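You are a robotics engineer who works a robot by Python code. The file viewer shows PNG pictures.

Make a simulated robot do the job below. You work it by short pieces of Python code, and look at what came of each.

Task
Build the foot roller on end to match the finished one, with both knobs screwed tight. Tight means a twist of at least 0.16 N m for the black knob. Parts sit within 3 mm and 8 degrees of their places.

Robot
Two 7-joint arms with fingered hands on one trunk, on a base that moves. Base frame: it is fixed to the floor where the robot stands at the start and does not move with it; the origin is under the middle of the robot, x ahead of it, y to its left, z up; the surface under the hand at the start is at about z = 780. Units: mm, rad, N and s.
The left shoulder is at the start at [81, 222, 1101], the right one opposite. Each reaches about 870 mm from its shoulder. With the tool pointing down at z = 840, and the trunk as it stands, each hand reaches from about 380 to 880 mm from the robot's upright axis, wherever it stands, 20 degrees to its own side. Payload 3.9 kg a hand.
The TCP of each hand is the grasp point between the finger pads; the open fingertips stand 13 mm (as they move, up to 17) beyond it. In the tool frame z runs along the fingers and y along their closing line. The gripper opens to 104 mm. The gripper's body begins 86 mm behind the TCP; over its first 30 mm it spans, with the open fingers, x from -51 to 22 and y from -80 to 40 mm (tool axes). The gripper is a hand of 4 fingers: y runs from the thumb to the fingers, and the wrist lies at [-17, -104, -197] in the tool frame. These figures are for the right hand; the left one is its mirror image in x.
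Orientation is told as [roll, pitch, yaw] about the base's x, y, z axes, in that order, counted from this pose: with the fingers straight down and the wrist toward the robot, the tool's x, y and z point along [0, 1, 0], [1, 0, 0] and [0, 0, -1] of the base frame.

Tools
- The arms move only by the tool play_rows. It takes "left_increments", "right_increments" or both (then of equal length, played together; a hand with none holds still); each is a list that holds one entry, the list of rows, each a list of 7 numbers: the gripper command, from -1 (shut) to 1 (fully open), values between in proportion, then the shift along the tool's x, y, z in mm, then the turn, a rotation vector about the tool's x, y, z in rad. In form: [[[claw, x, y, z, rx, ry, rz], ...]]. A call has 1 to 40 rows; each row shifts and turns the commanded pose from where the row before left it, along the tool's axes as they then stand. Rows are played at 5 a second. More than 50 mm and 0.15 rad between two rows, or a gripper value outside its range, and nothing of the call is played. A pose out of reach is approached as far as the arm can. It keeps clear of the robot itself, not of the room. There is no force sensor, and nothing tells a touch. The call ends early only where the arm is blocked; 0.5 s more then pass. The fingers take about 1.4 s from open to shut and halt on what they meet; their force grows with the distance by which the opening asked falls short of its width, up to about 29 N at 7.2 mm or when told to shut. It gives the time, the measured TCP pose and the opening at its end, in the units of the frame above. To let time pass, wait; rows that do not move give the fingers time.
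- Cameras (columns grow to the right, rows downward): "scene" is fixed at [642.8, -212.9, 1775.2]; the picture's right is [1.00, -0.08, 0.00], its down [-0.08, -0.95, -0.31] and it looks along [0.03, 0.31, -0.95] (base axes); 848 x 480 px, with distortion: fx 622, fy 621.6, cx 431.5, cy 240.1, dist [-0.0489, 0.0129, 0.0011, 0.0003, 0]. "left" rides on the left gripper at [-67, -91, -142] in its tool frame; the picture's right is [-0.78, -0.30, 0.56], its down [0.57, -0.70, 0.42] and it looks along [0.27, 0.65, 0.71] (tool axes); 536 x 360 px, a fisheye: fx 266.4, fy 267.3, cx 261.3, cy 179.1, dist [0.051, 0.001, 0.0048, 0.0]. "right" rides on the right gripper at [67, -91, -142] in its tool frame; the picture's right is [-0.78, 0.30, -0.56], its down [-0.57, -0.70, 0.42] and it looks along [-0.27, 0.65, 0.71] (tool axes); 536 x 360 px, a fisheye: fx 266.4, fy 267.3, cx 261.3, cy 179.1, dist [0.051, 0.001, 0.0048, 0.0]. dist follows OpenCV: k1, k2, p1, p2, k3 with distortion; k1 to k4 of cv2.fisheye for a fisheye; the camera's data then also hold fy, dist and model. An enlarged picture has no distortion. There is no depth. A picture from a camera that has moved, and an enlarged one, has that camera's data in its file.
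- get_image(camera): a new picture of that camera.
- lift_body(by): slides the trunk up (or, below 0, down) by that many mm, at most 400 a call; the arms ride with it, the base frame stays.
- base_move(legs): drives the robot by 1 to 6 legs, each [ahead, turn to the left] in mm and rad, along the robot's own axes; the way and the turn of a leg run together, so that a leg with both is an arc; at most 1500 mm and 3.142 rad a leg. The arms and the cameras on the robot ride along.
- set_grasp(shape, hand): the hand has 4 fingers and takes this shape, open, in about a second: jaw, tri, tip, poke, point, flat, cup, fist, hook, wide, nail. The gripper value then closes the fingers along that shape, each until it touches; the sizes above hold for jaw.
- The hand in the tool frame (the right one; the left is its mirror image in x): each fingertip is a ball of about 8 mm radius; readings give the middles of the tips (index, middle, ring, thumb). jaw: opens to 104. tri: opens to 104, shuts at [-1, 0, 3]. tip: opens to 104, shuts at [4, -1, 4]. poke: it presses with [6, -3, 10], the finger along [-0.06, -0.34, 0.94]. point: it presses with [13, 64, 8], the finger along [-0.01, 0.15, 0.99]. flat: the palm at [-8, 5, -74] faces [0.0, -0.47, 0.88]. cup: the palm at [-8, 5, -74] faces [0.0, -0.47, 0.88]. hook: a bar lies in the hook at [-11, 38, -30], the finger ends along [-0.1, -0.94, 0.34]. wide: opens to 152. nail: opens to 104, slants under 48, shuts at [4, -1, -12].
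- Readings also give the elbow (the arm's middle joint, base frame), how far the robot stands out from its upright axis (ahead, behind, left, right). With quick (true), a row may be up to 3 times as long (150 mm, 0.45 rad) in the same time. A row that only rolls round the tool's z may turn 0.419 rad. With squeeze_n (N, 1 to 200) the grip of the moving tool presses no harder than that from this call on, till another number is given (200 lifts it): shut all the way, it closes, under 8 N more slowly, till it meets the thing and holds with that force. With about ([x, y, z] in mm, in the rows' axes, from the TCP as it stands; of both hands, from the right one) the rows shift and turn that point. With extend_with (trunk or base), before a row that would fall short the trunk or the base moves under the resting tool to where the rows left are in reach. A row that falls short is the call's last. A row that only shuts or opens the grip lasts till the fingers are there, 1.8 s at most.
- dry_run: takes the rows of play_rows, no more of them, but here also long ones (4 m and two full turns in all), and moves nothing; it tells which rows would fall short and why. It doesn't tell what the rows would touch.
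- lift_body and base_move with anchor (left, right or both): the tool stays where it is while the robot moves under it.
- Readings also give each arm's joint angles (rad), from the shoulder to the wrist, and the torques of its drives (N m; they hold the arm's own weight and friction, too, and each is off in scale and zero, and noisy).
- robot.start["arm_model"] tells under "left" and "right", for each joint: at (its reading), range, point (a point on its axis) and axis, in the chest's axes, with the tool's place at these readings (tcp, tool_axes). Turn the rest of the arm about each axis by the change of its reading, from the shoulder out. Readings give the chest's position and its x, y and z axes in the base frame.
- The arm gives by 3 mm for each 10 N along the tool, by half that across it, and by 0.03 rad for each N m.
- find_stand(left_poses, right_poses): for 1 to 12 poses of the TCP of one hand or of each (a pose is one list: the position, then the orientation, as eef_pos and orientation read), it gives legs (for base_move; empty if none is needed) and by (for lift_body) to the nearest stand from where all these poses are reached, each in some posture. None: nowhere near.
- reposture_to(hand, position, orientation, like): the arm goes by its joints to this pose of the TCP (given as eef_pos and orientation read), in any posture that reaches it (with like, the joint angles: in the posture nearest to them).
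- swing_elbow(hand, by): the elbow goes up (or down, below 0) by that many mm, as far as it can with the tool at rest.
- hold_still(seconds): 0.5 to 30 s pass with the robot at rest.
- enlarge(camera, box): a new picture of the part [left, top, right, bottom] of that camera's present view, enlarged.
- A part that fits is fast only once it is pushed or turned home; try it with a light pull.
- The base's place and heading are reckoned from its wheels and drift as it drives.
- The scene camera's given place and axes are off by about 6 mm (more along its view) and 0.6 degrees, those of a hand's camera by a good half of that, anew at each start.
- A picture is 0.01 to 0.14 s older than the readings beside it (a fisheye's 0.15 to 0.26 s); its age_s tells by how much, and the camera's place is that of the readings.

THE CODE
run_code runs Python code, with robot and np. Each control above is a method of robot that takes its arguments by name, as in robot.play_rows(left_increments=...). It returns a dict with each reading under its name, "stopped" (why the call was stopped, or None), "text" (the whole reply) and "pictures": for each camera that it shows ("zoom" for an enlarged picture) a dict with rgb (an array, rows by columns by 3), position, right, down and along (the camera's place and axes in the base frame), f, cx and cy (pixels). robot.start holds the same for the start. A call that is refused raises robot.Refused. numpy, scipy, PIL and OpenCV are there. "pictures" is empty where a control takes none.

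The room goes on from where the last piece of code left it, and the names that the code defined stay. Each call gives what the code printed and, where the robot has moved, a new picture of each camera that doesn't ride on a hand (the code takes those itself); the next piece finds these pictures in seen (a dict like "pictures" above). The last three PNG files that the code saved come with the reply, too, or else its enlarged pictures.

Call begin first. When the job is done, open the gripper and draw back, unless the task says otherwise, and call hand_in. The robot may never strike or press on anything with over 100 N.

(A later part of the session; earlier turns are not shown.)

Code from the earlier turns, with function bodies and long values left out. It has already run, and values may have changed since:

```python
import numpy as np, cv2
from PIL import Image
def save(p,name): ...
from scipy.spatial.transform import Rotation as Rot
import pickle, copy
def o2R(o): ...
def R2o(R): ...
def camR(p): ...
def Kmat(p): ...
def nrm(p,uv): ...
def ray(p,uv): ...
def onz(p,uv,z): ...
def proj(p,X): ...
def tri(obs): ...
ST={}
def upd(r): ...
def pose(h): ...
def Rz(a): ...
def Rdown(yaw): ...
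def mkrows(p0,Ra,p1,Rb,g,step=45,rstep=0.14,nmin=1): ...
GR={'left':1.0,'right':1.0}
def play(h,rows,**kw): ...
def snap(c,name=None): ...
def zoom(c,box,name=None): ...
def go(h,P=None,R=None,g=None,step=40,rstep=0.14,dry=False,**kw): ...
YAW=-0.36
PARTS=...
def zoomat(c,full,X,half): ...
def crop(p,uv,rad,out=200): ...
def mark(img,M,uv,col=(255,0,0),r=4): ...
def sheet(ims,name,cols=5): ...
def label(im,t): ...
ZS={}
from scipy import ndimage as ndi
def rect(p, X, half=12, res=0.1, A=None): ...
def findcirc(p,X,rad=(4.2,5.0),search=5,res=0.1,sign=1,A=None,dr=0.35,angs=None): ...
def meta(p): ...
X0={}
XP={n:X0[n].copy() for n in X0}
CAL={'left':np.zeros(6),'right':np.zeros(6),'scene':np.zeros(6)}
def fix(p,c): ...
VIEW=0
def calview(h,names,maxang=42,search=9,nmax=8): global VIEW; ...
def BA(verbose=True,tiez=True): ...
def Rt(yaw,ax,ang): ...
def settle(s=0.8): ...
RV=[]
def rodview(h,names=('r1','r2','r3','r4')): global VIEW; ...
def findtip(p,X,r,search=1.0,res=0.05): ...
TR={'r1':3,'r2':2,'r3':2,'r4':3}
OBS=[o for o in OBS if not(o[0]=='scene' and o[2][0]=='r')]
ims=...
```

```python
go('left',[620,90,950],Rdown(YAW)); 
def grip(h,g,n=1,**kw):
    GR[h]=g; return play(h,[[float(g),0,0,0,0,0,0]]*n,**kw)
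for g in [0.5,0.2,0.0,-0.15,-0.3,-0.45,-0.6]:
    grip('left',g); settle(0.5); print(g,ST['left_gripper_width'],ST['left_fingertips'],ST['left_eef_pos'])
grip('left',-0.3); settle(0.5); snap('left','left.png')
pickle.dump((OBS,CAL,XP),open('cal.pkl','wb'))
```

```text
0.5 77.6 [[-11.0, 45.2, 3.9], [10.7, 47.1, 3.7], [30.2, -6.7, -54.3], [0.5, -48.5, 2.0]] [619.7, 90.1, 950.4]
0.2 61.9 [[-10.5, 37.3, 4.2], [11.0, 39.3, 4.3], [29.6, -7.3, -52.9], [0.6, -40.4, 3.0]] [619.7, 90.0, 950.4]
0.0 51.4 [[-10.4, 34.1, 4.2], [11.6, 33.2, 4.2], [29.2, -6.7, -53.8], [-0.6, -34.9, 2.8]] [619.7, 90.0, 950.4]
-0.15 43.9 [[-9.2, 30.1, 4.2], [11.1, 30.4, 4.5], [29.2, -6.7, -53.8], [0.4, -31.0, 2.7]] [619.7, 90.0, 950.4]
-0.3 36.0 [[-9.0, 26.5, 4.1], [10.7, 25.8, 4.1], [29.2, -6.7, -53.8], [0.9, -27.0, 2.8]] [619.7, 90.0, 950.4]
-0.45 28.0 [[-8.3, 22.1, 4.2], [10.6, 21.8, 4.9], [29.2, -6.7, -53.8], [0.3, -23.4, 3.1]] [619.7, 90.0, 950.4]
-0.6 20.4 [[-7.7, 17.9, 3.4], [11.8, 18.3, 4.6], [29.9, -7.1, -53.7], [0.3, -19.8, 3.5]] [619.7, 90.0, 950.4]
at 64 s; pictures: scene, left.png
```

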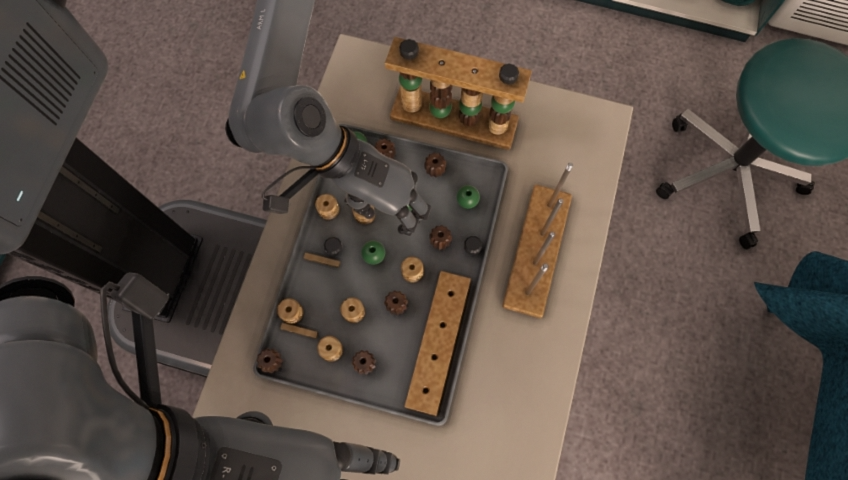

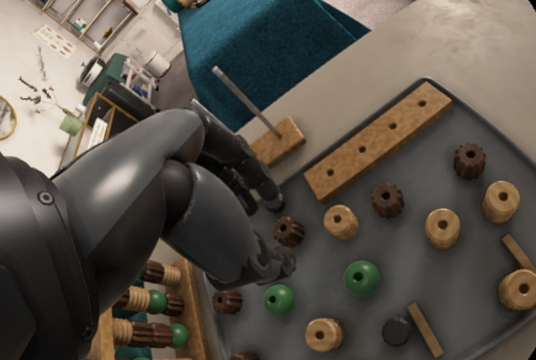

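```python
YAW=-0.367
U=np.array([np.cos(YAW),np.sin(YAW),0]);V=np.array([-np.sin(YAW),np.cos(YAW),0]);Z=np.array([0,0,1.])
def W(u,v,z): return u*U+v*V+z*Z
def T(X): X=np.array(X,float); return np.array([X@U,X@V,X[2]])
for n in XP: print(n,T(XP[n]))
print(T(ST['right_eef_pos']),T(ST['right_elbow']),T(ST['chest position']))
RS=Rt(YAW+1.2,'y',-0.45); print(RS)
C=W(640,-50,1000); PS=C-RS@np.array([67,-91,-142.]); print(T(PS))
print(go('right',W(650,0,1100),Rdown(YAW+0.3),dry=True))
print(go('right',PS,RS,dry=True))
```

```text
g1 [427.97 468.67 817.37]
g2 [540.08 391.61 817.37]
g3 [639.28 427.05 817.37]
g4 [517.31 290.56 817.37]
d1 [480.38 468.28 817.6 ]
d2 [570.45 467.19 817.6 ]
d3 [614.77 345.83 817.58]
d4 [577.1  221.7  817.61]
d5 [557.57 118.71 817.62]
d6 [416.8   79.77 817.59]
l1 [419.64 344.28 817.53]
l2 [480.67 353.2  817.53]
l3 [586.26 280.99 817.5 ]
l4 [515.44 190.96 817.54]
l5 [421.22 161.64 817.53]
l6 [500.91 123.62 817.54]
h1 [656.44 260.99 799.42]
h2 [657.87 209.03 799.55]
h3 [659.42 157.01 799.4 ]
h4 [660.81 104.94 799.46]
r1 [773.71 453.25 961.72]
r2 [774.27 401.99 947.92]
r3 [774.16 350.04 947.95]
r4 [773.67 297.88 961.71]
[ 601.44    2.26 1260.2 ] [ 328.58 -199.27 1208.2 ] [  41.72  234.27 1236.1 ]
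[[-0.74  0.61  0.29]
 [ 0.67  0.67  0.32]
 [ 0.    0.43 -0.9 ]]
[754.52  59.66 911.72]
every row is in reach
every row is in reach
at 64 s; pictures: scene
```

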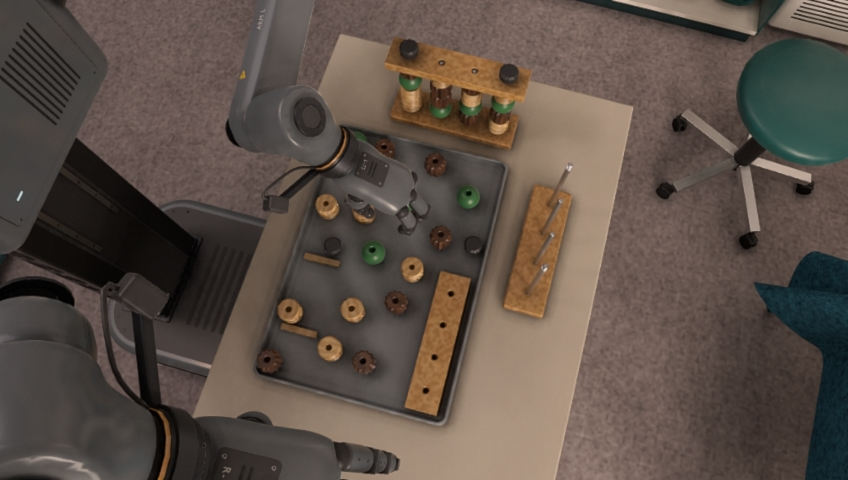

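```python
go('right',PS,RS,g=-0.9,step=30); settle(1); print(T(ST['right_eef_pos']),T(ST['right_elbow']),ST['right_joint angles'])
FR=snap('right','right.png')
print([proj(FR,XP[n])[0] for n in TR])
uv=proj(FR,(XP['r2']+XP['r3'])/2-[0,0,50])[0]; zoom('right',[uv[0]-80,max(0,uv[1]-80),uv[0]+80,uv[1]+80],'z0.png')
```

```text
[754.66  60.73 912.  ] [ 355.55  -90.77 1096.9 ] [0.817, 0.541, -0.265, 0.876, 1.688, -1.206, -1.292]
[array([230.84,  51.83]), array([230.97,  64.7 ]), array([236.32,  73.22]), array([248.97,  76.04])]
at 68 s; pictures: scene, right.png, z0.png
```

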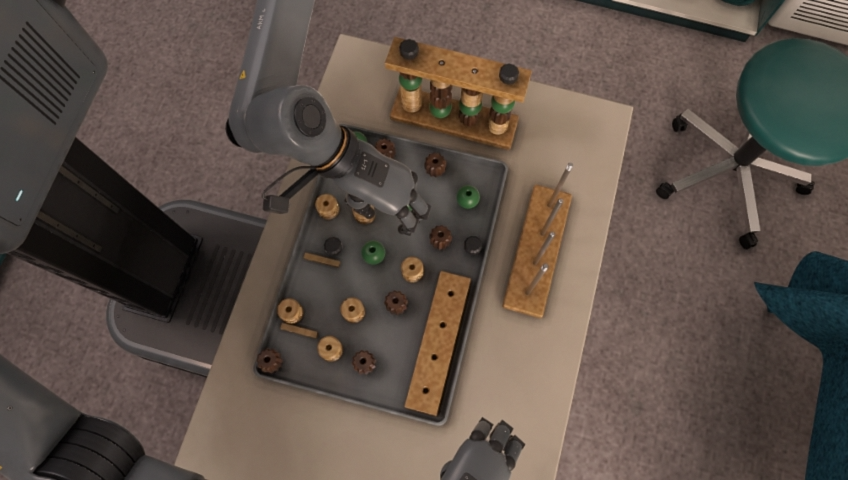

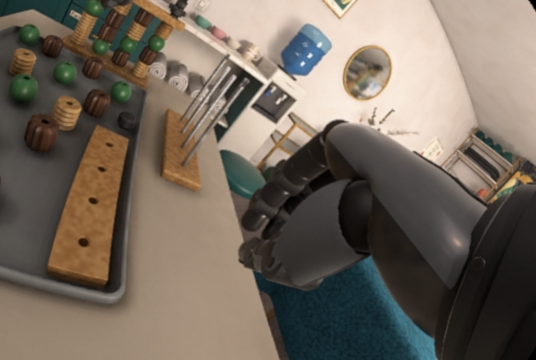

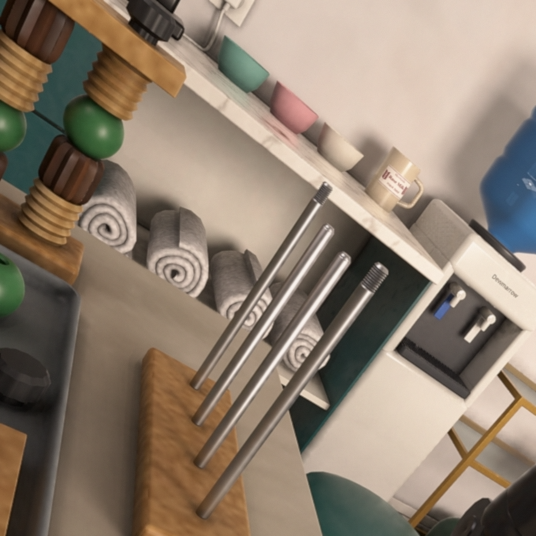

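```python
def upright(p,X,hw,hh=None,res=0.2):
    # picture on the vertical plane through X that faces the camera
    hh=hw if hh is None else hh
    d=np.array(X)-p['position']; d[2]=0; d/=np.linalg.norm(d); a=np.cross(d,Z)
    gx,gy=np.meshgrid(np.arange(-hw,hw+1e-6,res),np.arange(-hh,hh+1e-6,res))
    P=np.array(X,float)+gx.reshape(-1,1)*a-gy.reshape(-1,1)*Z
    c=(P-p['position'])@camR(p); uv=np.c_[c[:,0]/c[:,2]*p['f']+p['cx'],c[:,1]/c[:,2]*p.get('fy',p['f'])+p['cy']].reshape(*gx.shape,2).astype(np.float32)
    return cv2.remap(p['rgb'],uv[...,0],uv[...,1],cv2.INTER_CUBIC),a
p=zoom('right',[60,0,200,110]); 
Xm=W(560,560,880); print(proj(FR,Xm))
Image.fromarray(upright(p,Xm,150,120,0.35)[0]).save('z0.png')
zoom('right',[100,95,160,155],'z1.png')
zoom('right',[40,240,140,320],'z2.png')
```

```text
[[119.59  20.64]]
at 68 s; pictures: z0.png, z1.png, z2.png
```

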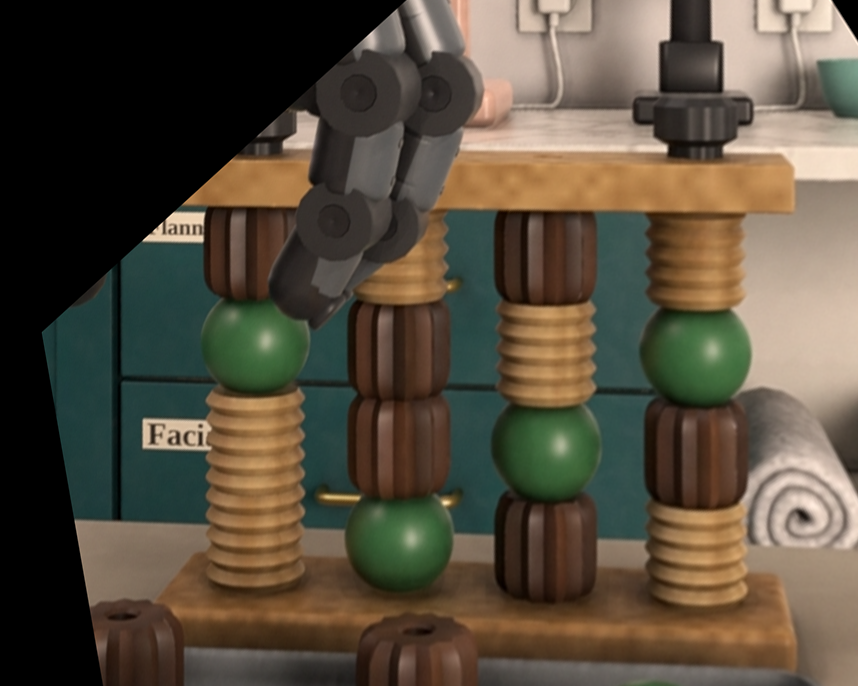

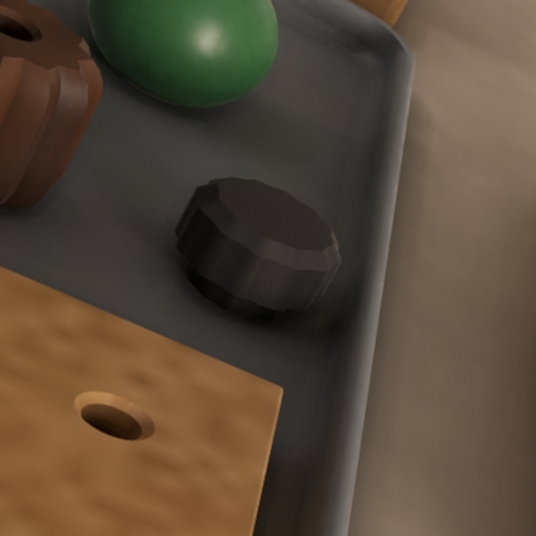

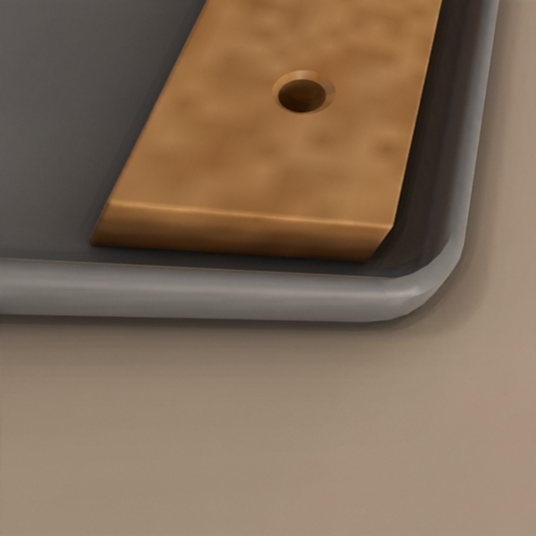

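```python
def topmap(p,u0,u1,v0,v1,z,res):
    # u to the right, v up
    gu,gv=np.meshgrid(np.arange(u0,u1,res),np.arange(v1,v0,-res))
    P=gu.reshape(-1,1)*U+gv.reshape(-1,1)*V+z*Z
    c=(P-p['position'])@camR(p); uv=np.c_[c[:,0]/c[:,2]*p['f']+p['cx'],c[:,1]/c[:,2]*p.get('fy',p['f'])+p['cy']].reshape(*gu.shape,2).astype(np.float32)
    return cv2.remap(p['rgb'],uv[...,0],uv[...,1],cv2.INTER_CUBIC)
def grid(im,u0,v1,res,step=20):
    im=im.copy(); H,Wd=im.shape[:2]
    for u in np.arange(np.ceil(u0/step)*step,u0+Wd*res,step):
        x=int(round((u-u0)/res)); cv2.line(im,(x,0),(x,8),(255,255,0),1); cv2.putText(im,str(int(u)),(x-12,20),0,0.35,(255,255,0),1)
    for v in np.arange(np.floor(v1/step)*step,v1-H*res,-step):
        y=int(round((v1-v)/res)); cv2.line(im,(0,y),(8,y),(255,255,0),1); cv2.putText(im,str(int(v)),(10,y+4),0,0.35,(255,255,0),1)
    return im
go('left',W(600,420,1080),Rdown(YAW),g=0.1); settle()
pa=fix(zoom('scene',[230,270,590,435]),'scene'); pb=fix(zoom('scene',[260,170,590,335]),'scene')
Image.fromarray(grid(topmap(pa,380,720,40,310,801,0.35),380,310,0.35)).save('z0.png')
Image.fromarray(grid(topmap(pb,380,830,230,520,798,0.4),380,520,0.4)).save('z1.png')
```

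```text
at 71 s; pictures: scene, z0.png, z1.png
```

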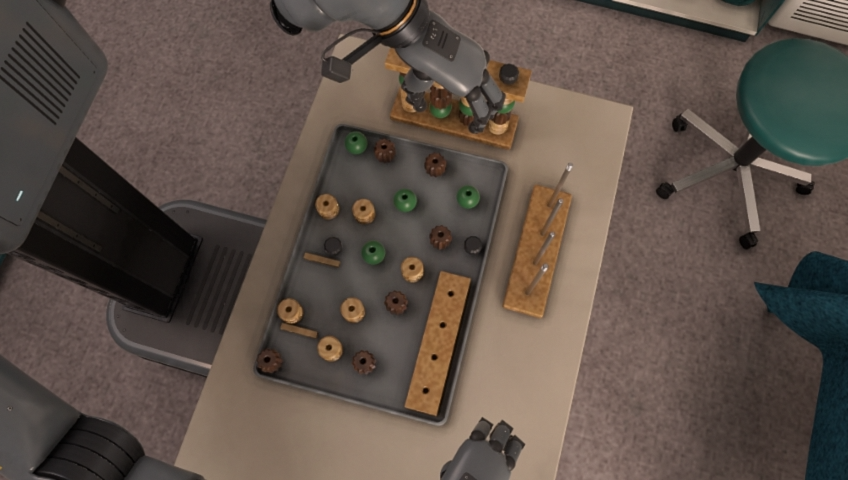

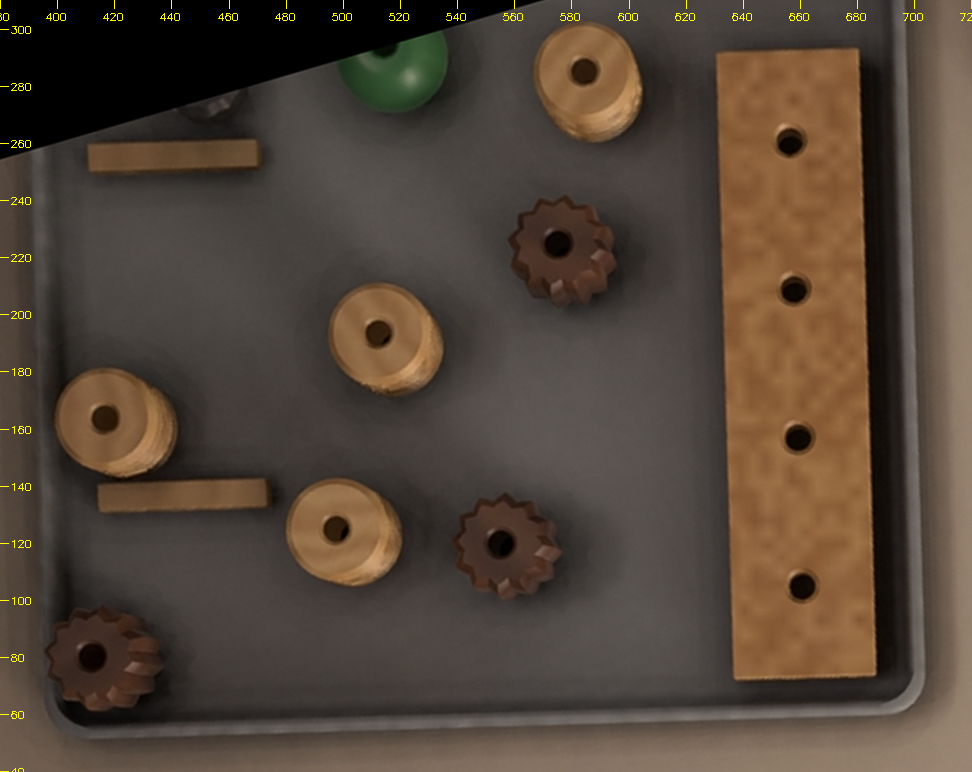

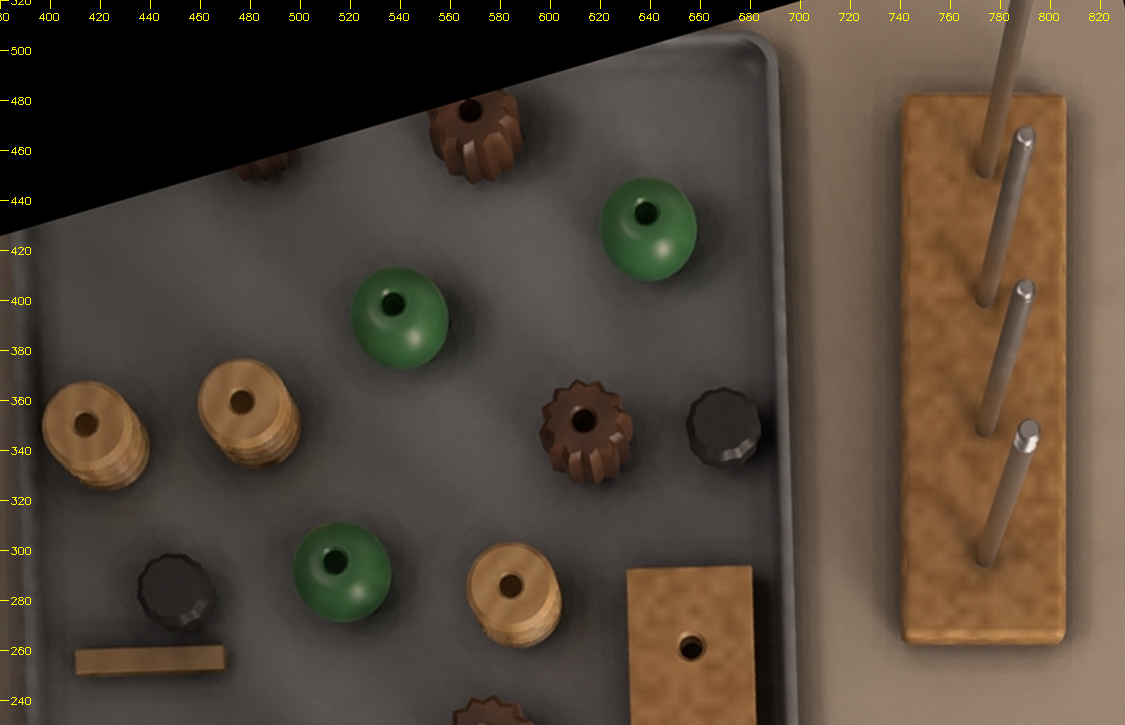

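```python
def fine(h,P,R,tol=0.5,it=3,verbose=False):
    for i in range(it):
        settle(0.5); p,Ra=pose(h); e=np.array(P)-p; a=np.linalg.norm(Rot.from_matrix(Ra.T@R).as_rotvec())
        if verbose: print('  err',e,round(a,4))
        if np.linalg.norm(e)<tol and a<0.007: return
        go(h,P,R if a>0.005 else None)
    settle(0.5)
    if verbose: print('  err',np.array(P)-pose(h)[0])
GOFF=np.array([0.7,0.3,0])
def above(n,dyaw,z):
    R=Rdown(YAW+dyaw); P=XP[n].copy(); P[2]=z; return P-R@GOFF,R
P,R=above('l3',0,900)
go('left',P+[0,0,120],R,g=0.05); go('left',P,R); fine('left',P,R,verbose=True)
F=snap('left','left.png'); ff=fix(F,'left')
p=fix(zoomat('left',ff,W(690,300,795),70),'left')
Image.fromarray(np.hstack([grid(topmap(q,640,720,260,370,798,0.2),640,370,0.2,10) for q in (p,pb)])).save('z0.png')
print(T(p['position']),T(pb['position']))
S=fix(snap('scene'),'scene')
for uv,z in [((391,118),785),((512,147),785),((387,64),948),((393,42),948),((531,71),948),((524,95),948),((409,46),970),((509,72),970)]: print(T(onz(S,uv,z)))
```

```text
err [-0.69  0.78  0.1 ] 0.0042
  err [-0.59 -0.02  0.5 ] 0.0042
  err [ 0.61 -0.92 -0.7 ] 0.0042
  err [-0.49  1.98 -0.8 ]
[ 493.49  218.54 1042.76] [ 683.93   46.98 1771.39]
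[468.18 539.74 785.  ]
[687.85 545.35 785.  ]
[470.11 544.93 948.  ]
[467.05 585.22 948.  ]
[684.18 595.4  948.  ]
[683.71 551.83 948.  ]
[498.05 570.84 970.  ]
[653.26 569.71 970.  ]
at 77 s; pictures: scene, left.png, z0.png
```

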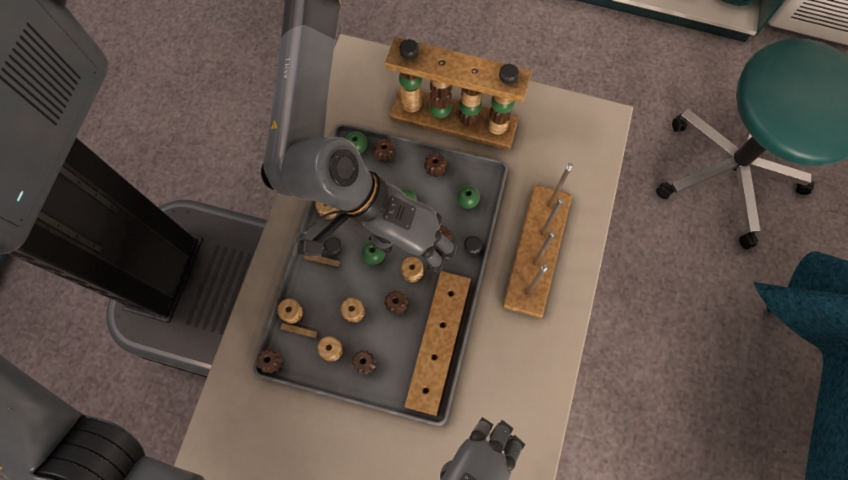

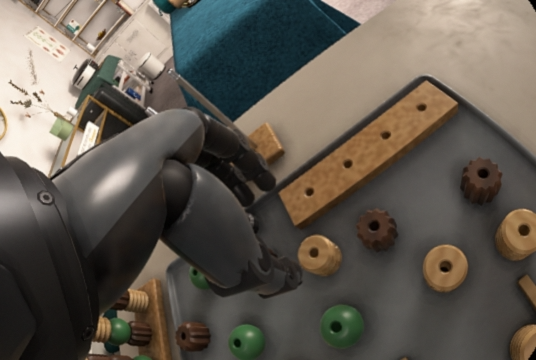

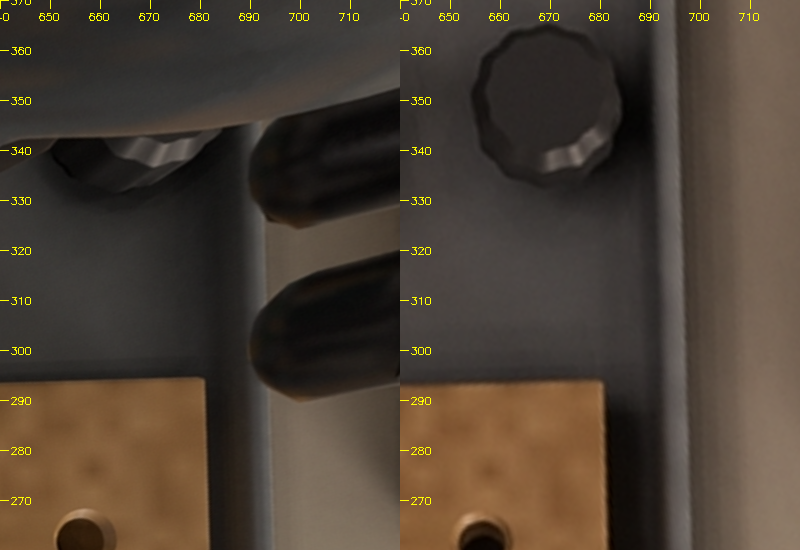

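```python
def rel(h,d=(0,0,0),rv=(0,0,0),n=1,**kw):
    p,R=pose(h); dt=R.T@np.array(d,float)/n; r=R.T@np.array(rv,float)/n
    return play(h,[[float(GR[h])]+[float(x) for x in dt]+[float(x) for x in r]]*n,**kw)
p0=zoomat('left',ff,XP['d4'],40); P0=fix(p0,'left'); uv=proj(ff,XP['d4'])[0]; box=[uv[0]-40,uv[1]-40,uv[0]+40,uv[1]+40]
Y0=findcirc(P0,XP['d4'],search=3)[0]; q0=pose('left')[0]; c=np.zeros(3)
def gauge():
    p=zoom('left',box); q=dict(P0); q['rgb']=p['rgb']; Y=findcirc(q,Y0,search=5)[0]; return -T(Y-Y0)
for d in [(0,0),(0,0),(1,0),(1,0),(1,0),(-1,0),(-1,0),(-1,0),(0,1),(0,1),(0,1),(0,-1),(0,-1),(0,-1)]:
    rel('left',W(d[0],d[1],0)); settle(0.6); c[:2]+=d
    print(c[:2],'read',T(pose('left')[0]-q0),'cam',gauge()[:2],ST['left_orientation'],ST['chest position'])
```

```text
[0. 0.] read [-0.04  0.09  0.  ] cam [-0.05  0.14] [-0.004, 0.001, -0.366] [122.1, 202.6, 1236.1]
[0. 0.] read [-0.04  0.09  0.  ] cam [-0.04  0.09] [-0.004, 0.001, -0.366] [122.1, 202.6, 1236.1]
[1. 0.] read [ 1.52  0.8  -0.8 ] cam [0.99 0.49] [-0.004, 0.001, -0.366] [122.1, 202.5, 1236.1]
[2. 0.] read [ 1.59  0.61 -0.9 ] cam [1.19 0.24] [-0.004, 0.001, -0.366] [122.1, 202.6, 1236.1]
[3. 0.] read [ 3.    0.83 -2.4 ] cam [2.29 0.45] [-0.004, 0.001, -0.366] [122.1, 202.6, 1236.1]
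[2. 0.] read [ 1.82  0.27 -0.9 ] cam [1.36 0.09] [-0.004, 0.001, -0.366] [122.1, 202.6, 1236.1]
[1. 0.] read [ 0.7   1.23 -1.8 ] cam [0.56 0.48] [-0.004, 0.001, -0.366] [122.1, 202.6, 1236.1]
[0. 0.] read [-0.69  1.24 -0.7 ] cam [-0.33  0.03] [-0.004, 0.001, -0.366] [122.1, 202.6, 1236.1]
[0. 1.] read [-2.03  2.22  0.1 ] cam [-0.55  0.86] [-0.004, 0.001, -0.366] [122.1, 202.6, 1236.1]
[0. 2.] read [-1.61  2.81 -1.2 ] cam [-0.74  1.91] [-0.004, 0.001, -0.366] [122.1, 202.6, 1236.1]
[0. 3.] read [-1.37  4.4  -1.6 ] cam [-0.77  3.4 ] [-0.004, 0.001, -0.366] [122.1, 202.6, 1236.1]
[0. 2.] read [-0.21  3.88 -1.4 ] cam [-0.39  2.26] [-0.004, 0.001, -0.366] [122.1, 202.5, 1236.1]
[0. 1.] read [-1.76  1.79 -0.6 ] cam [-0.92  1.15] [-0.004, 0.001, -0.366] [122.1, 202.5, 1236.1]
[0. 0.] read [ 0.57  1.29 -1.1 ] cam [-0.56  0.48] [-0.004, 0.001, -0.366] [122.1, 202.5, 1236.1]
at 92 s; pictures: scene, 334_zoom.png, 337_zoom.png, 340_zoom.png
```

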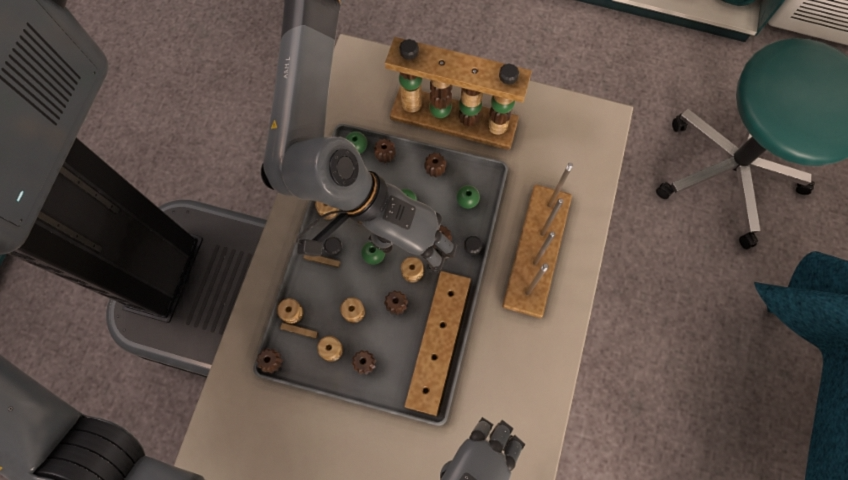

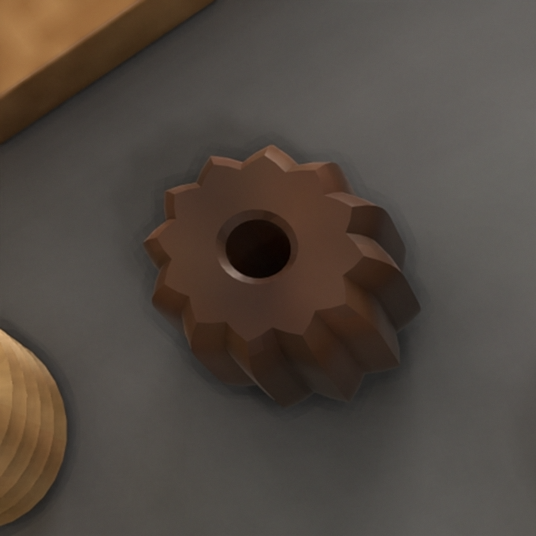

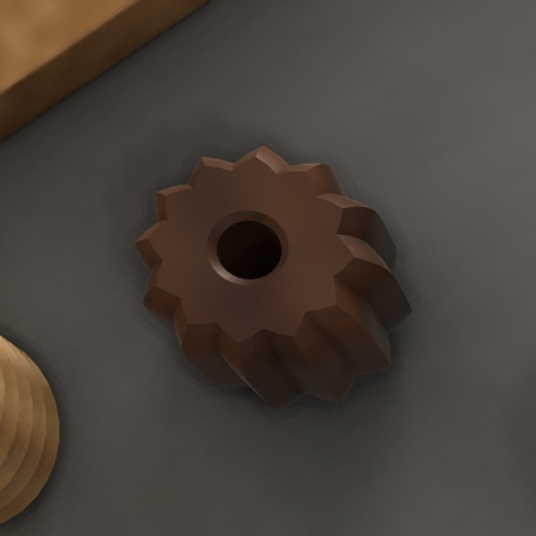

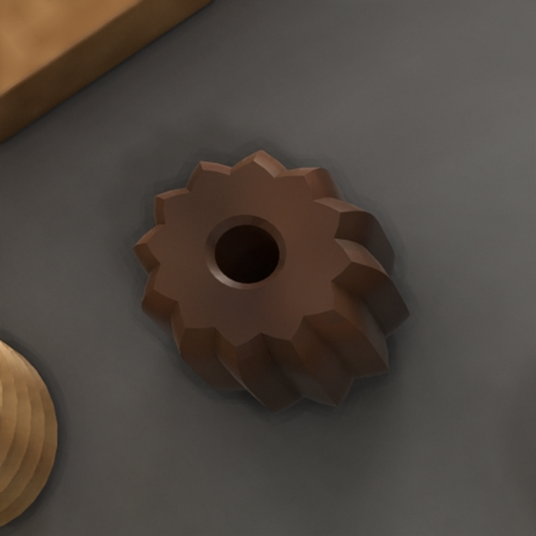

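```python
CMD={h:list(pose(h)) for h in ['left','right']}
def play(h,rows,**kw):
    r=upd(robot.play_rows(**{h+'_increments':[rows]},**kw))
    p,R=CMD[h]
    for w in rows: p=p+R@np.array(w[1:4]); R=R@Rot.from_rotvec(w[4:]).as_matrix()
    CMD[h]=[p,R]
    if r['stopped'] or np.linalg.norm(pose(h)[0]-p)>8:
        print('STOPPED/OFF',r['stopped'],pose(h)[0]-p); print(r['text'][:400]); CMD[h]=list(pose(h)); raise RuntimeError('move fell short')
    return r
def blend(h,a=0.3):
    p,R=CMD[h]; q,Q=pose(h)
    CMD[h]=[p+a*(q-p),R@Rot.from_rotvec(a*Rot.from_matrix(R.T@Q).as_rotvec()).as_matrix()]
def go(h,P=None,R=None,g=None,step=40,rstep=0.14,dry=False,check=True,**kw):
    p,Ra=CMD[h]
    if g is not None and not dry: GR[h]=g
    rows=mkrows(p,Ra,p if P is None else np.array(P,float),Ra if R is None else R,GR[h],step,rstep)
    if dry or (check and len(rows)>2 and step>15):
        t=robot.dry_run(**{h+'_increments':[rows[:40]]})['text'].split('\n')[0]
        if dry: return t
        if not t.startswith('every'): raise RuntimeError(t)
    for i in range(0,len(rows),40): r=play(h,rows[i:i+40],**kw)
    return r
def rel(h,d=(0,0,0),rv=(0,0,0),step=40,**kw):
    p,R=CMD[h]; return go(h,p+np.array(d,float),Rot.from_rotvec(rv).as_matrix()@R,step=step,**kw)
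def dev(h):
    p,R=CMD[h]; q,Q=pose(h); return T(q-p),T(Rot.from_matrix(Q@R.T).as_rotvec())*1000
def gs(h,P=None,R=None,a=0.3,s=0.6,**kw):
    go(h,P,R,**kw); settle(s); blend(h,a)
P,R=above('l3',0,850); gs('left',P,R,a=0.5); print(dev('left'))
P,R=above('l3',0,825); gs('left',P,R,step=15); print(dev('left'))
P,R=above('l3',0,807); gs('left',P,R,step=10); print(dev('left'))
F=snap('left'); ff=fix(F,'left'); zoom('left',[200,140,360,300],'z0.png')
FR=snap('right'); save(zoomat('right',FR,XP['l3'],45),'z1.png')
```

```text
(array([-0.92,  0.3 ,  1.05]), array([-2. ,  0.5,  0.5]))
(array([ 0.39,  0.92, -0.63]), array([ 3.5,  0.7, -0. ]))
(array([-1.  ,  0.23,  0.35]), array([ 2.1,  0.7, -0. ]))
at 96 s; pictures: scene, z0.png, z1.png
```

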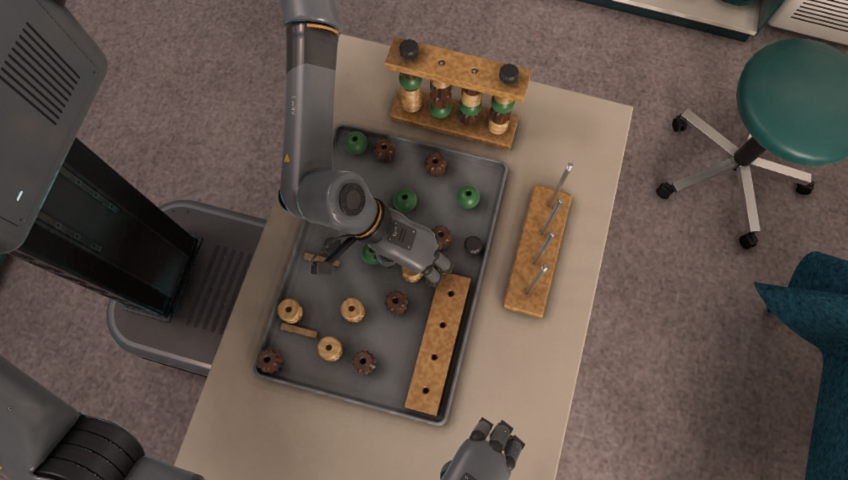

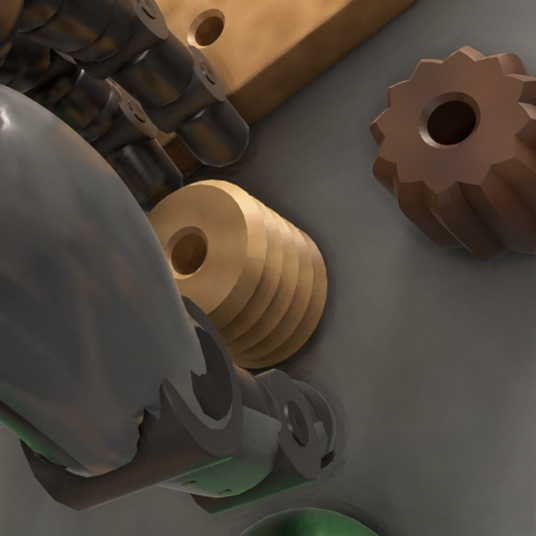

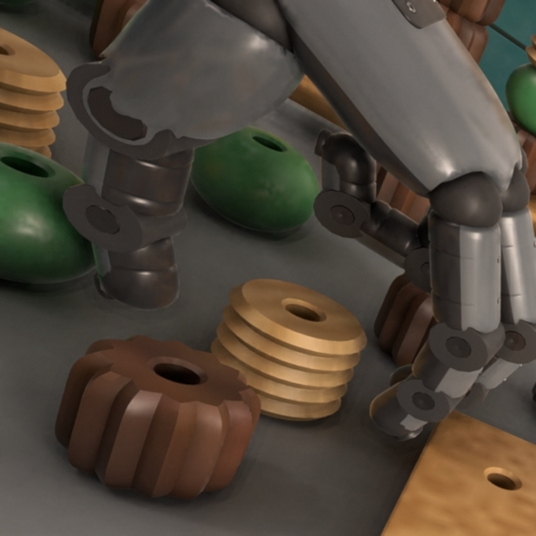

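```python
grip('left',-1,squeeze_n=9); settle(0.6); print(ST['left_gripper_width'],ST['left_fingertips'])
gs('left',CMD['left'][0]+[0,0,20],step=10)
gs('left',CMD['left'][0]+[0,0,190],step=35); print(ST['left_gripper_width'],ST['left_fingertips'])
P=XP['r1']+[0,0,21+35]; gs('left',P-CMD['left'][1]@GOFF,step=35,s=1); print(dev('left'))
zoom('left',[215,170,335,290],'z0.png')
FR=snap('right'); save(zoomat('right',FR,XP['r1']+[0,0,35],40),'z1.png')
S=fix(snap('scene'),'scene'); save(zoomat('scene',S,XP['r1']+[0,0,35],40),'z2.png')
```

```text
26.8 [[-8.5, 19.1, 4.3], [11.4, 20.2, 3.6], [30.0, -5.3, -63.0], [-0.2, -24.2, 2.9]]
26.8 [[-8.5, 19.1, 4.3], [11.4, 20.2, 3.6], [30.0, -5.4, -63.3], [-0.2, -24.2, 2.9]]
(array([ 0.02,  0.16, -0.36]), array([ 2.04, -1.93, -0.21]))
at 105 s; pictures: scene, z0.png, z1.png, z2.png
```

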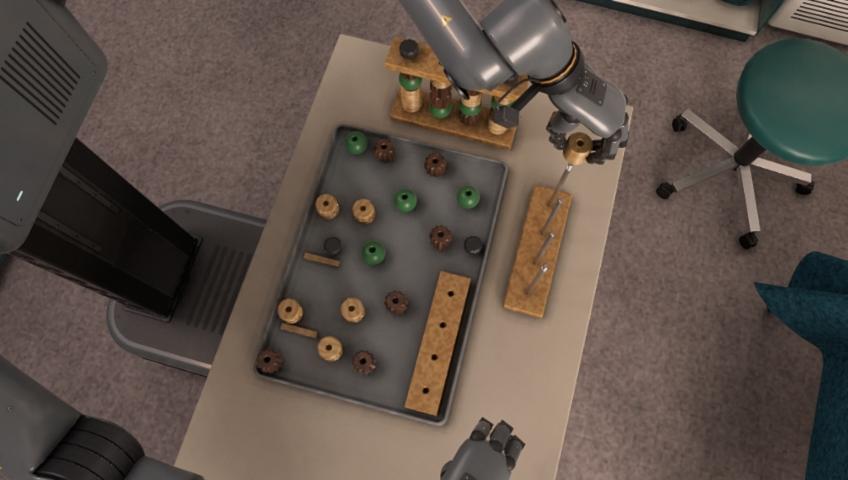

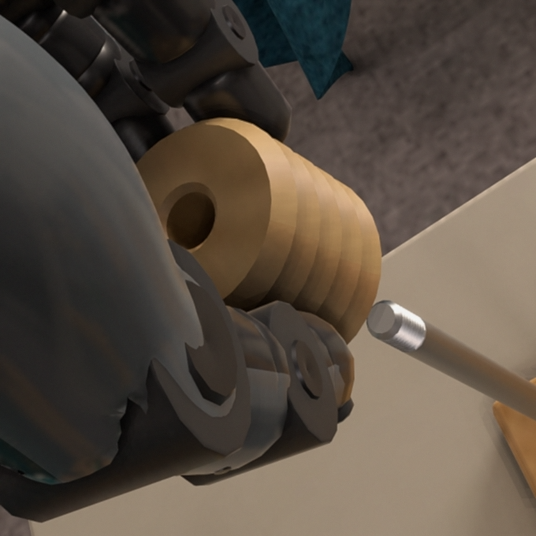

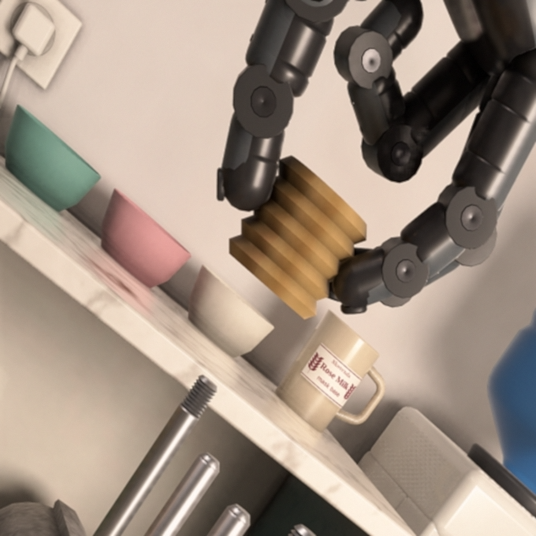

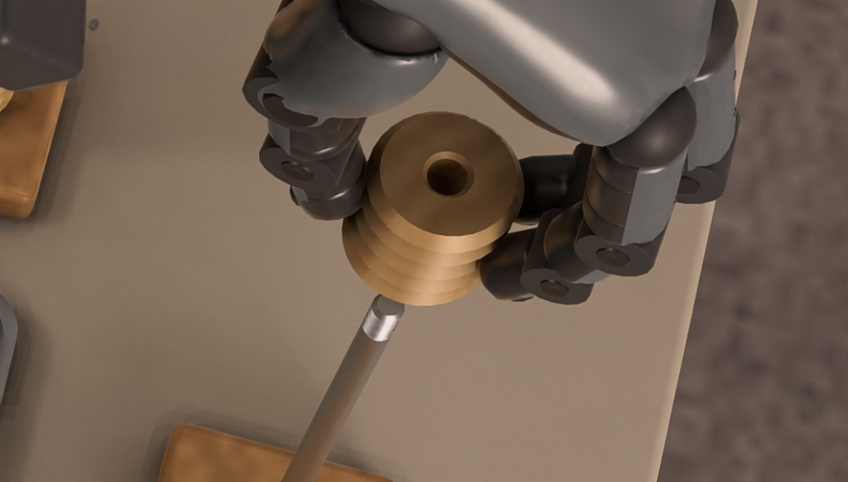

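```python
def grab(n,top):
    # zooms of the held roller from the three cameras
    mid=top-[0,0,22]
    pl=fix(zoom('left',[225,170,330,275]),'left')
    ps=fix(zoomat('scene',S,mid,40),'scene')
    pr=fix(zoomat('right',fix(FR,'right'),mid-[0,0,8],32),'right')
    return pl,ps,pr
top=CMD['left'][0]+[0,0,11]
pl,ps,pr=grab('r1',top)
Ya,ra,sa,va=findcirc(pl,top); Yb,rb,sb,vb=findcirc(ps,top)
H,e=tri([(pl,proj(pl,Ya)[0]),(ps,proj(ps,Yb)[0])]); print(T(H),e,ra,rb,sa,sb,'tool',CMD['left'][1].T@(H-CMD['left'][0]),'rod',T(XP['r1']))
im,a=upright(pr,XP['r1']+[0,0,35],35,50,0.125); cv2.line(im,(280,0),(280,800),(255,0,0),1)
im2,_=rect(ps,H+[0,0,1.5],25,0.125); im3,_=rect(pl,H+[0,0,1.5],25,0.125)
for q in (im2,im3):
    for r_ in (6,16,18): cv2.circle(q,(200,200),int(r_*8),(0,255,255),1)
Image.fromarray(np.hstack([im,np.vstack([im2,im3])[:801]])).save('z0.png')
```

```text
[ 771.99  453.34 1028.73] [0.14 0.14] 4.45 4.5 0.843952072183526 0.8932556086089484 tool [  0.75  -1.42 -11.17] rod [773.71 453.25 961.72]
at 105 s; pictures: z0.png
```

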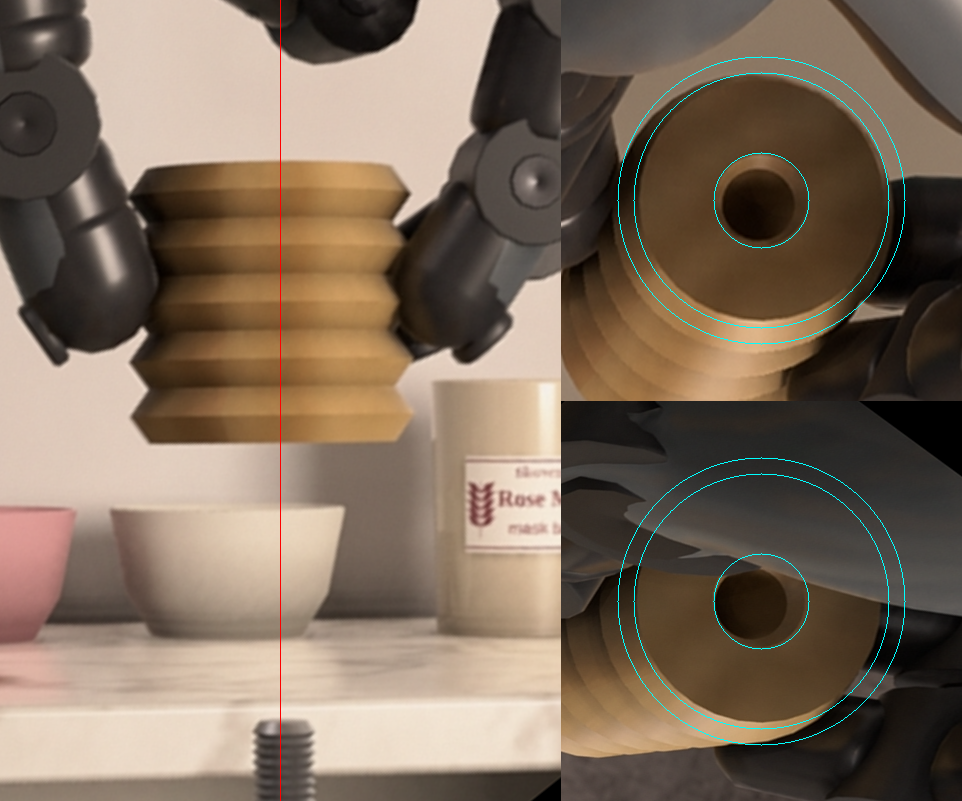

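```python
def circ3(C,r,n=72,ax=Z):
    ax=np.array(ax,float)/np.linalg.norm(ax); a=np.cross(V,ax); a/=np.linalg.norm(a); b=np.cross(ax,a); t=np.linspace(0,2*np.pi,n,endpoint=False)
    return C+r*(np.cos(t)[:,None]*a+np.sin(t)[:,None]*b)
def overlay(p,pts,col=(0,255,255),im=None):
    im=p['rgb'].copy() if im is None else im
    for q in proj(p,pts): cv2.circle(im,(int(round(q[0])),int(round(q[1]))),0,col,-1)
    return im
def measure(rod,guess,kind='l',name='z0.png',search=4):
    pl,ps,pr=grab(rod,guess)
    Ya,ra,sa,va=findcirc(pl,guess,search=search,rad=(4.3,4.7)); Yb,rb,sb,vb=findcirc(ps,guess,search=search,rad=(4.3,4.7))
    H,e=tri([(pl,proj(pl,Ya)[0]),(ps,proj(ps,Yb)[0])])
    H=onz(ps,proj(ps,Yb)[0],H[2])
    print('H-rod',T(H-XP[rod]),'gap %.1f'%(H[2]+1.5-35-XP[rod][2]),'e %.2f sc %.2f %.2f'%(e[0],sa,sb),'tool',CMD['left'][1].T@(H-CMD['left'][0]))
    if kind=='l': pts=np.vstack([circ3(H+[0,0,1.5],15.5),circ3(H+[0,0,1.5-31.5],17.5,120),circ3(H,4.5,24)])
    elif kind=='d': pts=np.vstack([circ3(H+[0,0,1.5-7],17.5,120),circ3(H+[0,0,1.5-28],17.5,120),circ3(H,4.5,24)])
    ims=[]
    for p in (pl,ps):
        if kind=='g':
            C=H+[0,0,1.5-17.5]; pts=np.vstack([circ3(C,18.6,120,ax=C-p['position']),circ3(H,4.5,24)])
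        im=overlay(p,pts); uv=proj(p,H-[0,0,15])[0]; s=p['f']/((H-p['position'])@p['along'])
        q=dict(p); q['rgb']=im; ims.append(crop(q,uv,32*s,400)[0])
    c=np.r_[XP[rod][:2],H[2]-28]
    im,a=upright(pr,c,25,50,0.125); cv2.line(im,(200,0),(200,800),(255,0,0),1)
    x=(H-c)@a/0.125+200
    for s in (-1,1): cv2.line(im,(int(round(x+s*140)),100),(int(round(x+s*140)),500),(0,255,255),1)
    Image.fromarray(np.hstack([im[:800],np.vstack(ims)])).save(name)
    return H,(pl,ps,pr)
d=XP['r1']-H; d[2]=-(H[2]+1.5-35-XP['r1'][2]-5)
rel('left',d,step=12); settle(0.8)
H,pics=measure('r1',H+d)
```

```text
H-rod [ 0.45  0.76 37.18] gap 3.7 e 0.31 sc 0.85 0.90 tool [ 1.51 -0.97 -9.84]
at 107 s; pictures: scene, z0.png
```

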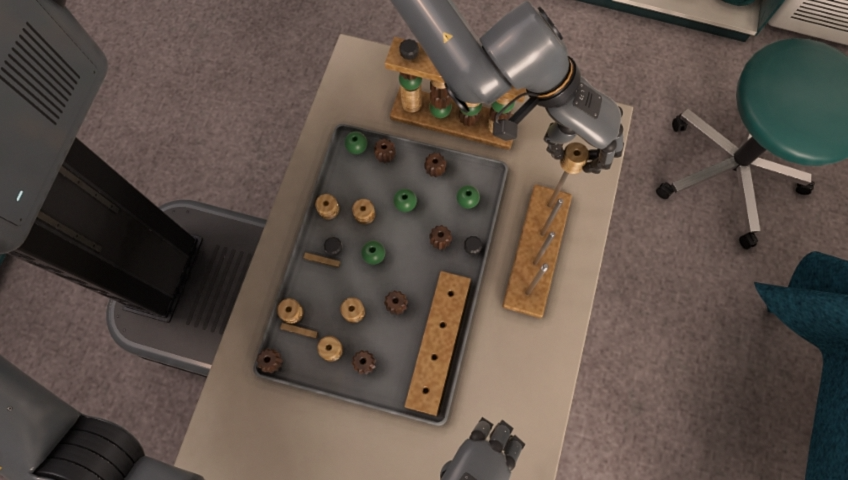

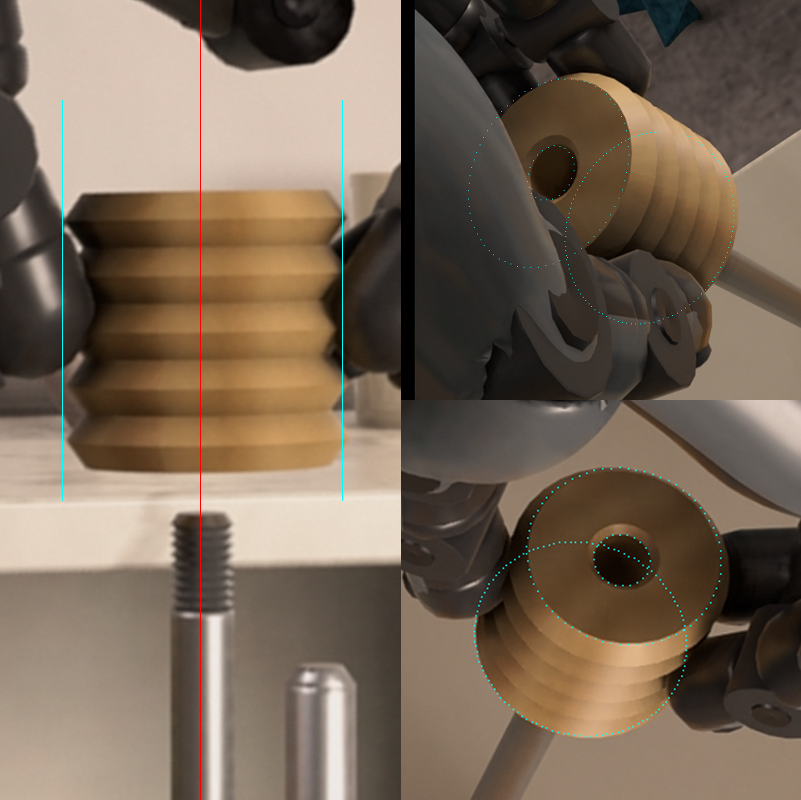

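```python
d=W(-0.35,-0.2,0); rel('left',d+[0,0,-2]); rel('left',[0,0,-12],step=3); settle(0.6); print(dev('left'))
H,pics=measure('r1',H+d+[0,0,-14])
```

```text
(array([1.32, 0.19, 0.75]), array([ 2.04, -1.93, -0.21]))
H-rod [ 0.58  1.12 22.49] gap -11.0 e 0.77 sc 0.84 0.90 tool [ 2.07 -0.49 -9.15]
at 109 s; pictures: scene, z0.png
```

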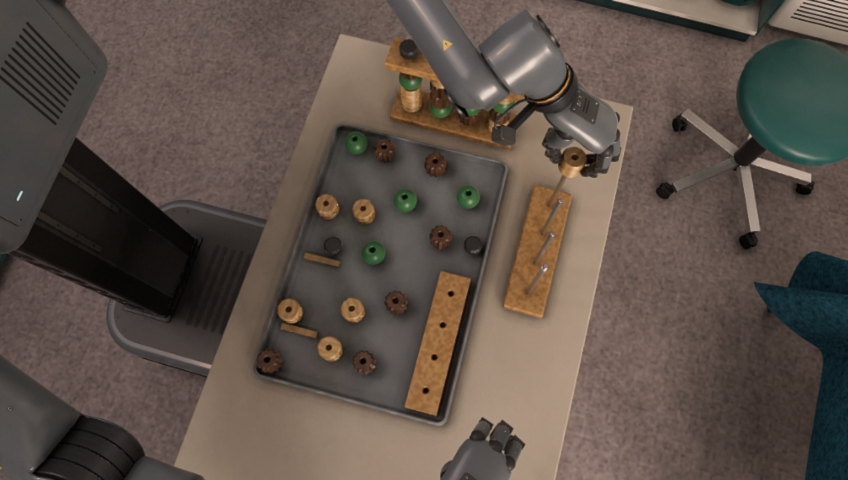

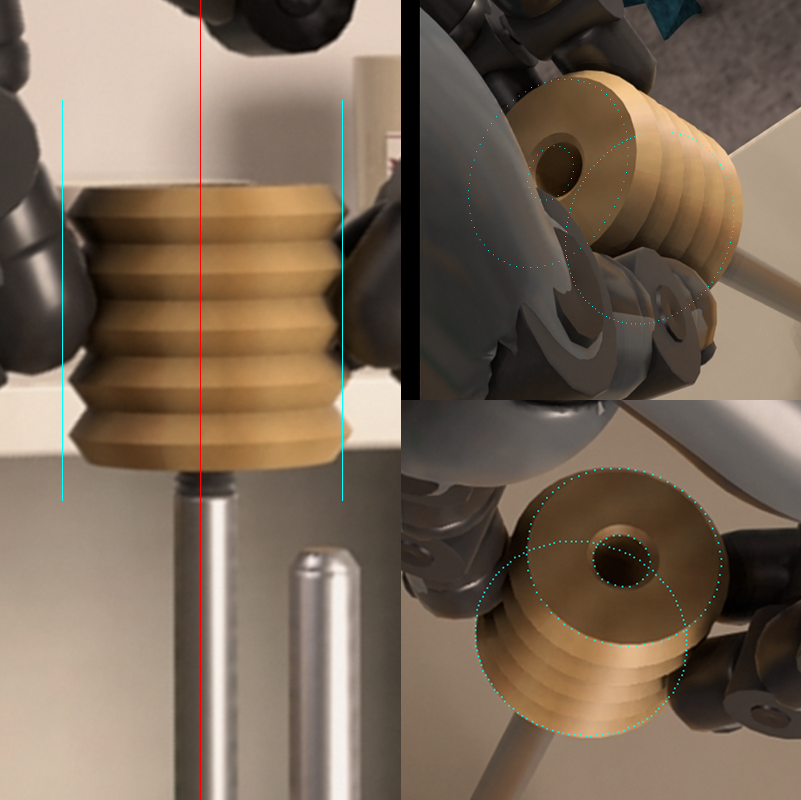

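```python
rel('left',W(-0.3,-0.2,-22),step=5); settle(0.5)
grip('left',-0.1); settle(0.8); print(ST['left_gripper_width'])
rel('left',[0,0,70],step=25)
def rods(names=('r1','r2','r3','r4'),update=True):
    global S
    ps=fix(zoom('scene',[480,158,680,275]) ,'scene') if len(names)>1 else fix(zoomat('scene',S,XP[names[0]],40),'scene')
    ims=[]
    for n in names:
        Y,rr,s,vis=findtip(ps,RT[n],TR[n],search=1.5); label(vis,n); ims.append(vis)
        print(n,T(Y-RT[n])[:2],round(s,2),end='; ')
    print(); return ims
RT={n:XP[n].copy() for n in TR}
P,R=above('g4',0,1030); gs('left',P,R,g=0.1)
sheet(rods(),'s.png'); save(zoomat('right',fix(FR,'right'),XP['r2']-[0,0,80],70),'z1.png')
```

```text
46.2
r1 [ 0.04 -0.09] 0.63; r2 [-0.48 -0.29] 0.63; r3 [-0.38 -0.25] 0.65; r4 [-0.19 -0.07] 0.74;
at 117 s; pictures: scene, s.png, z1.png
```

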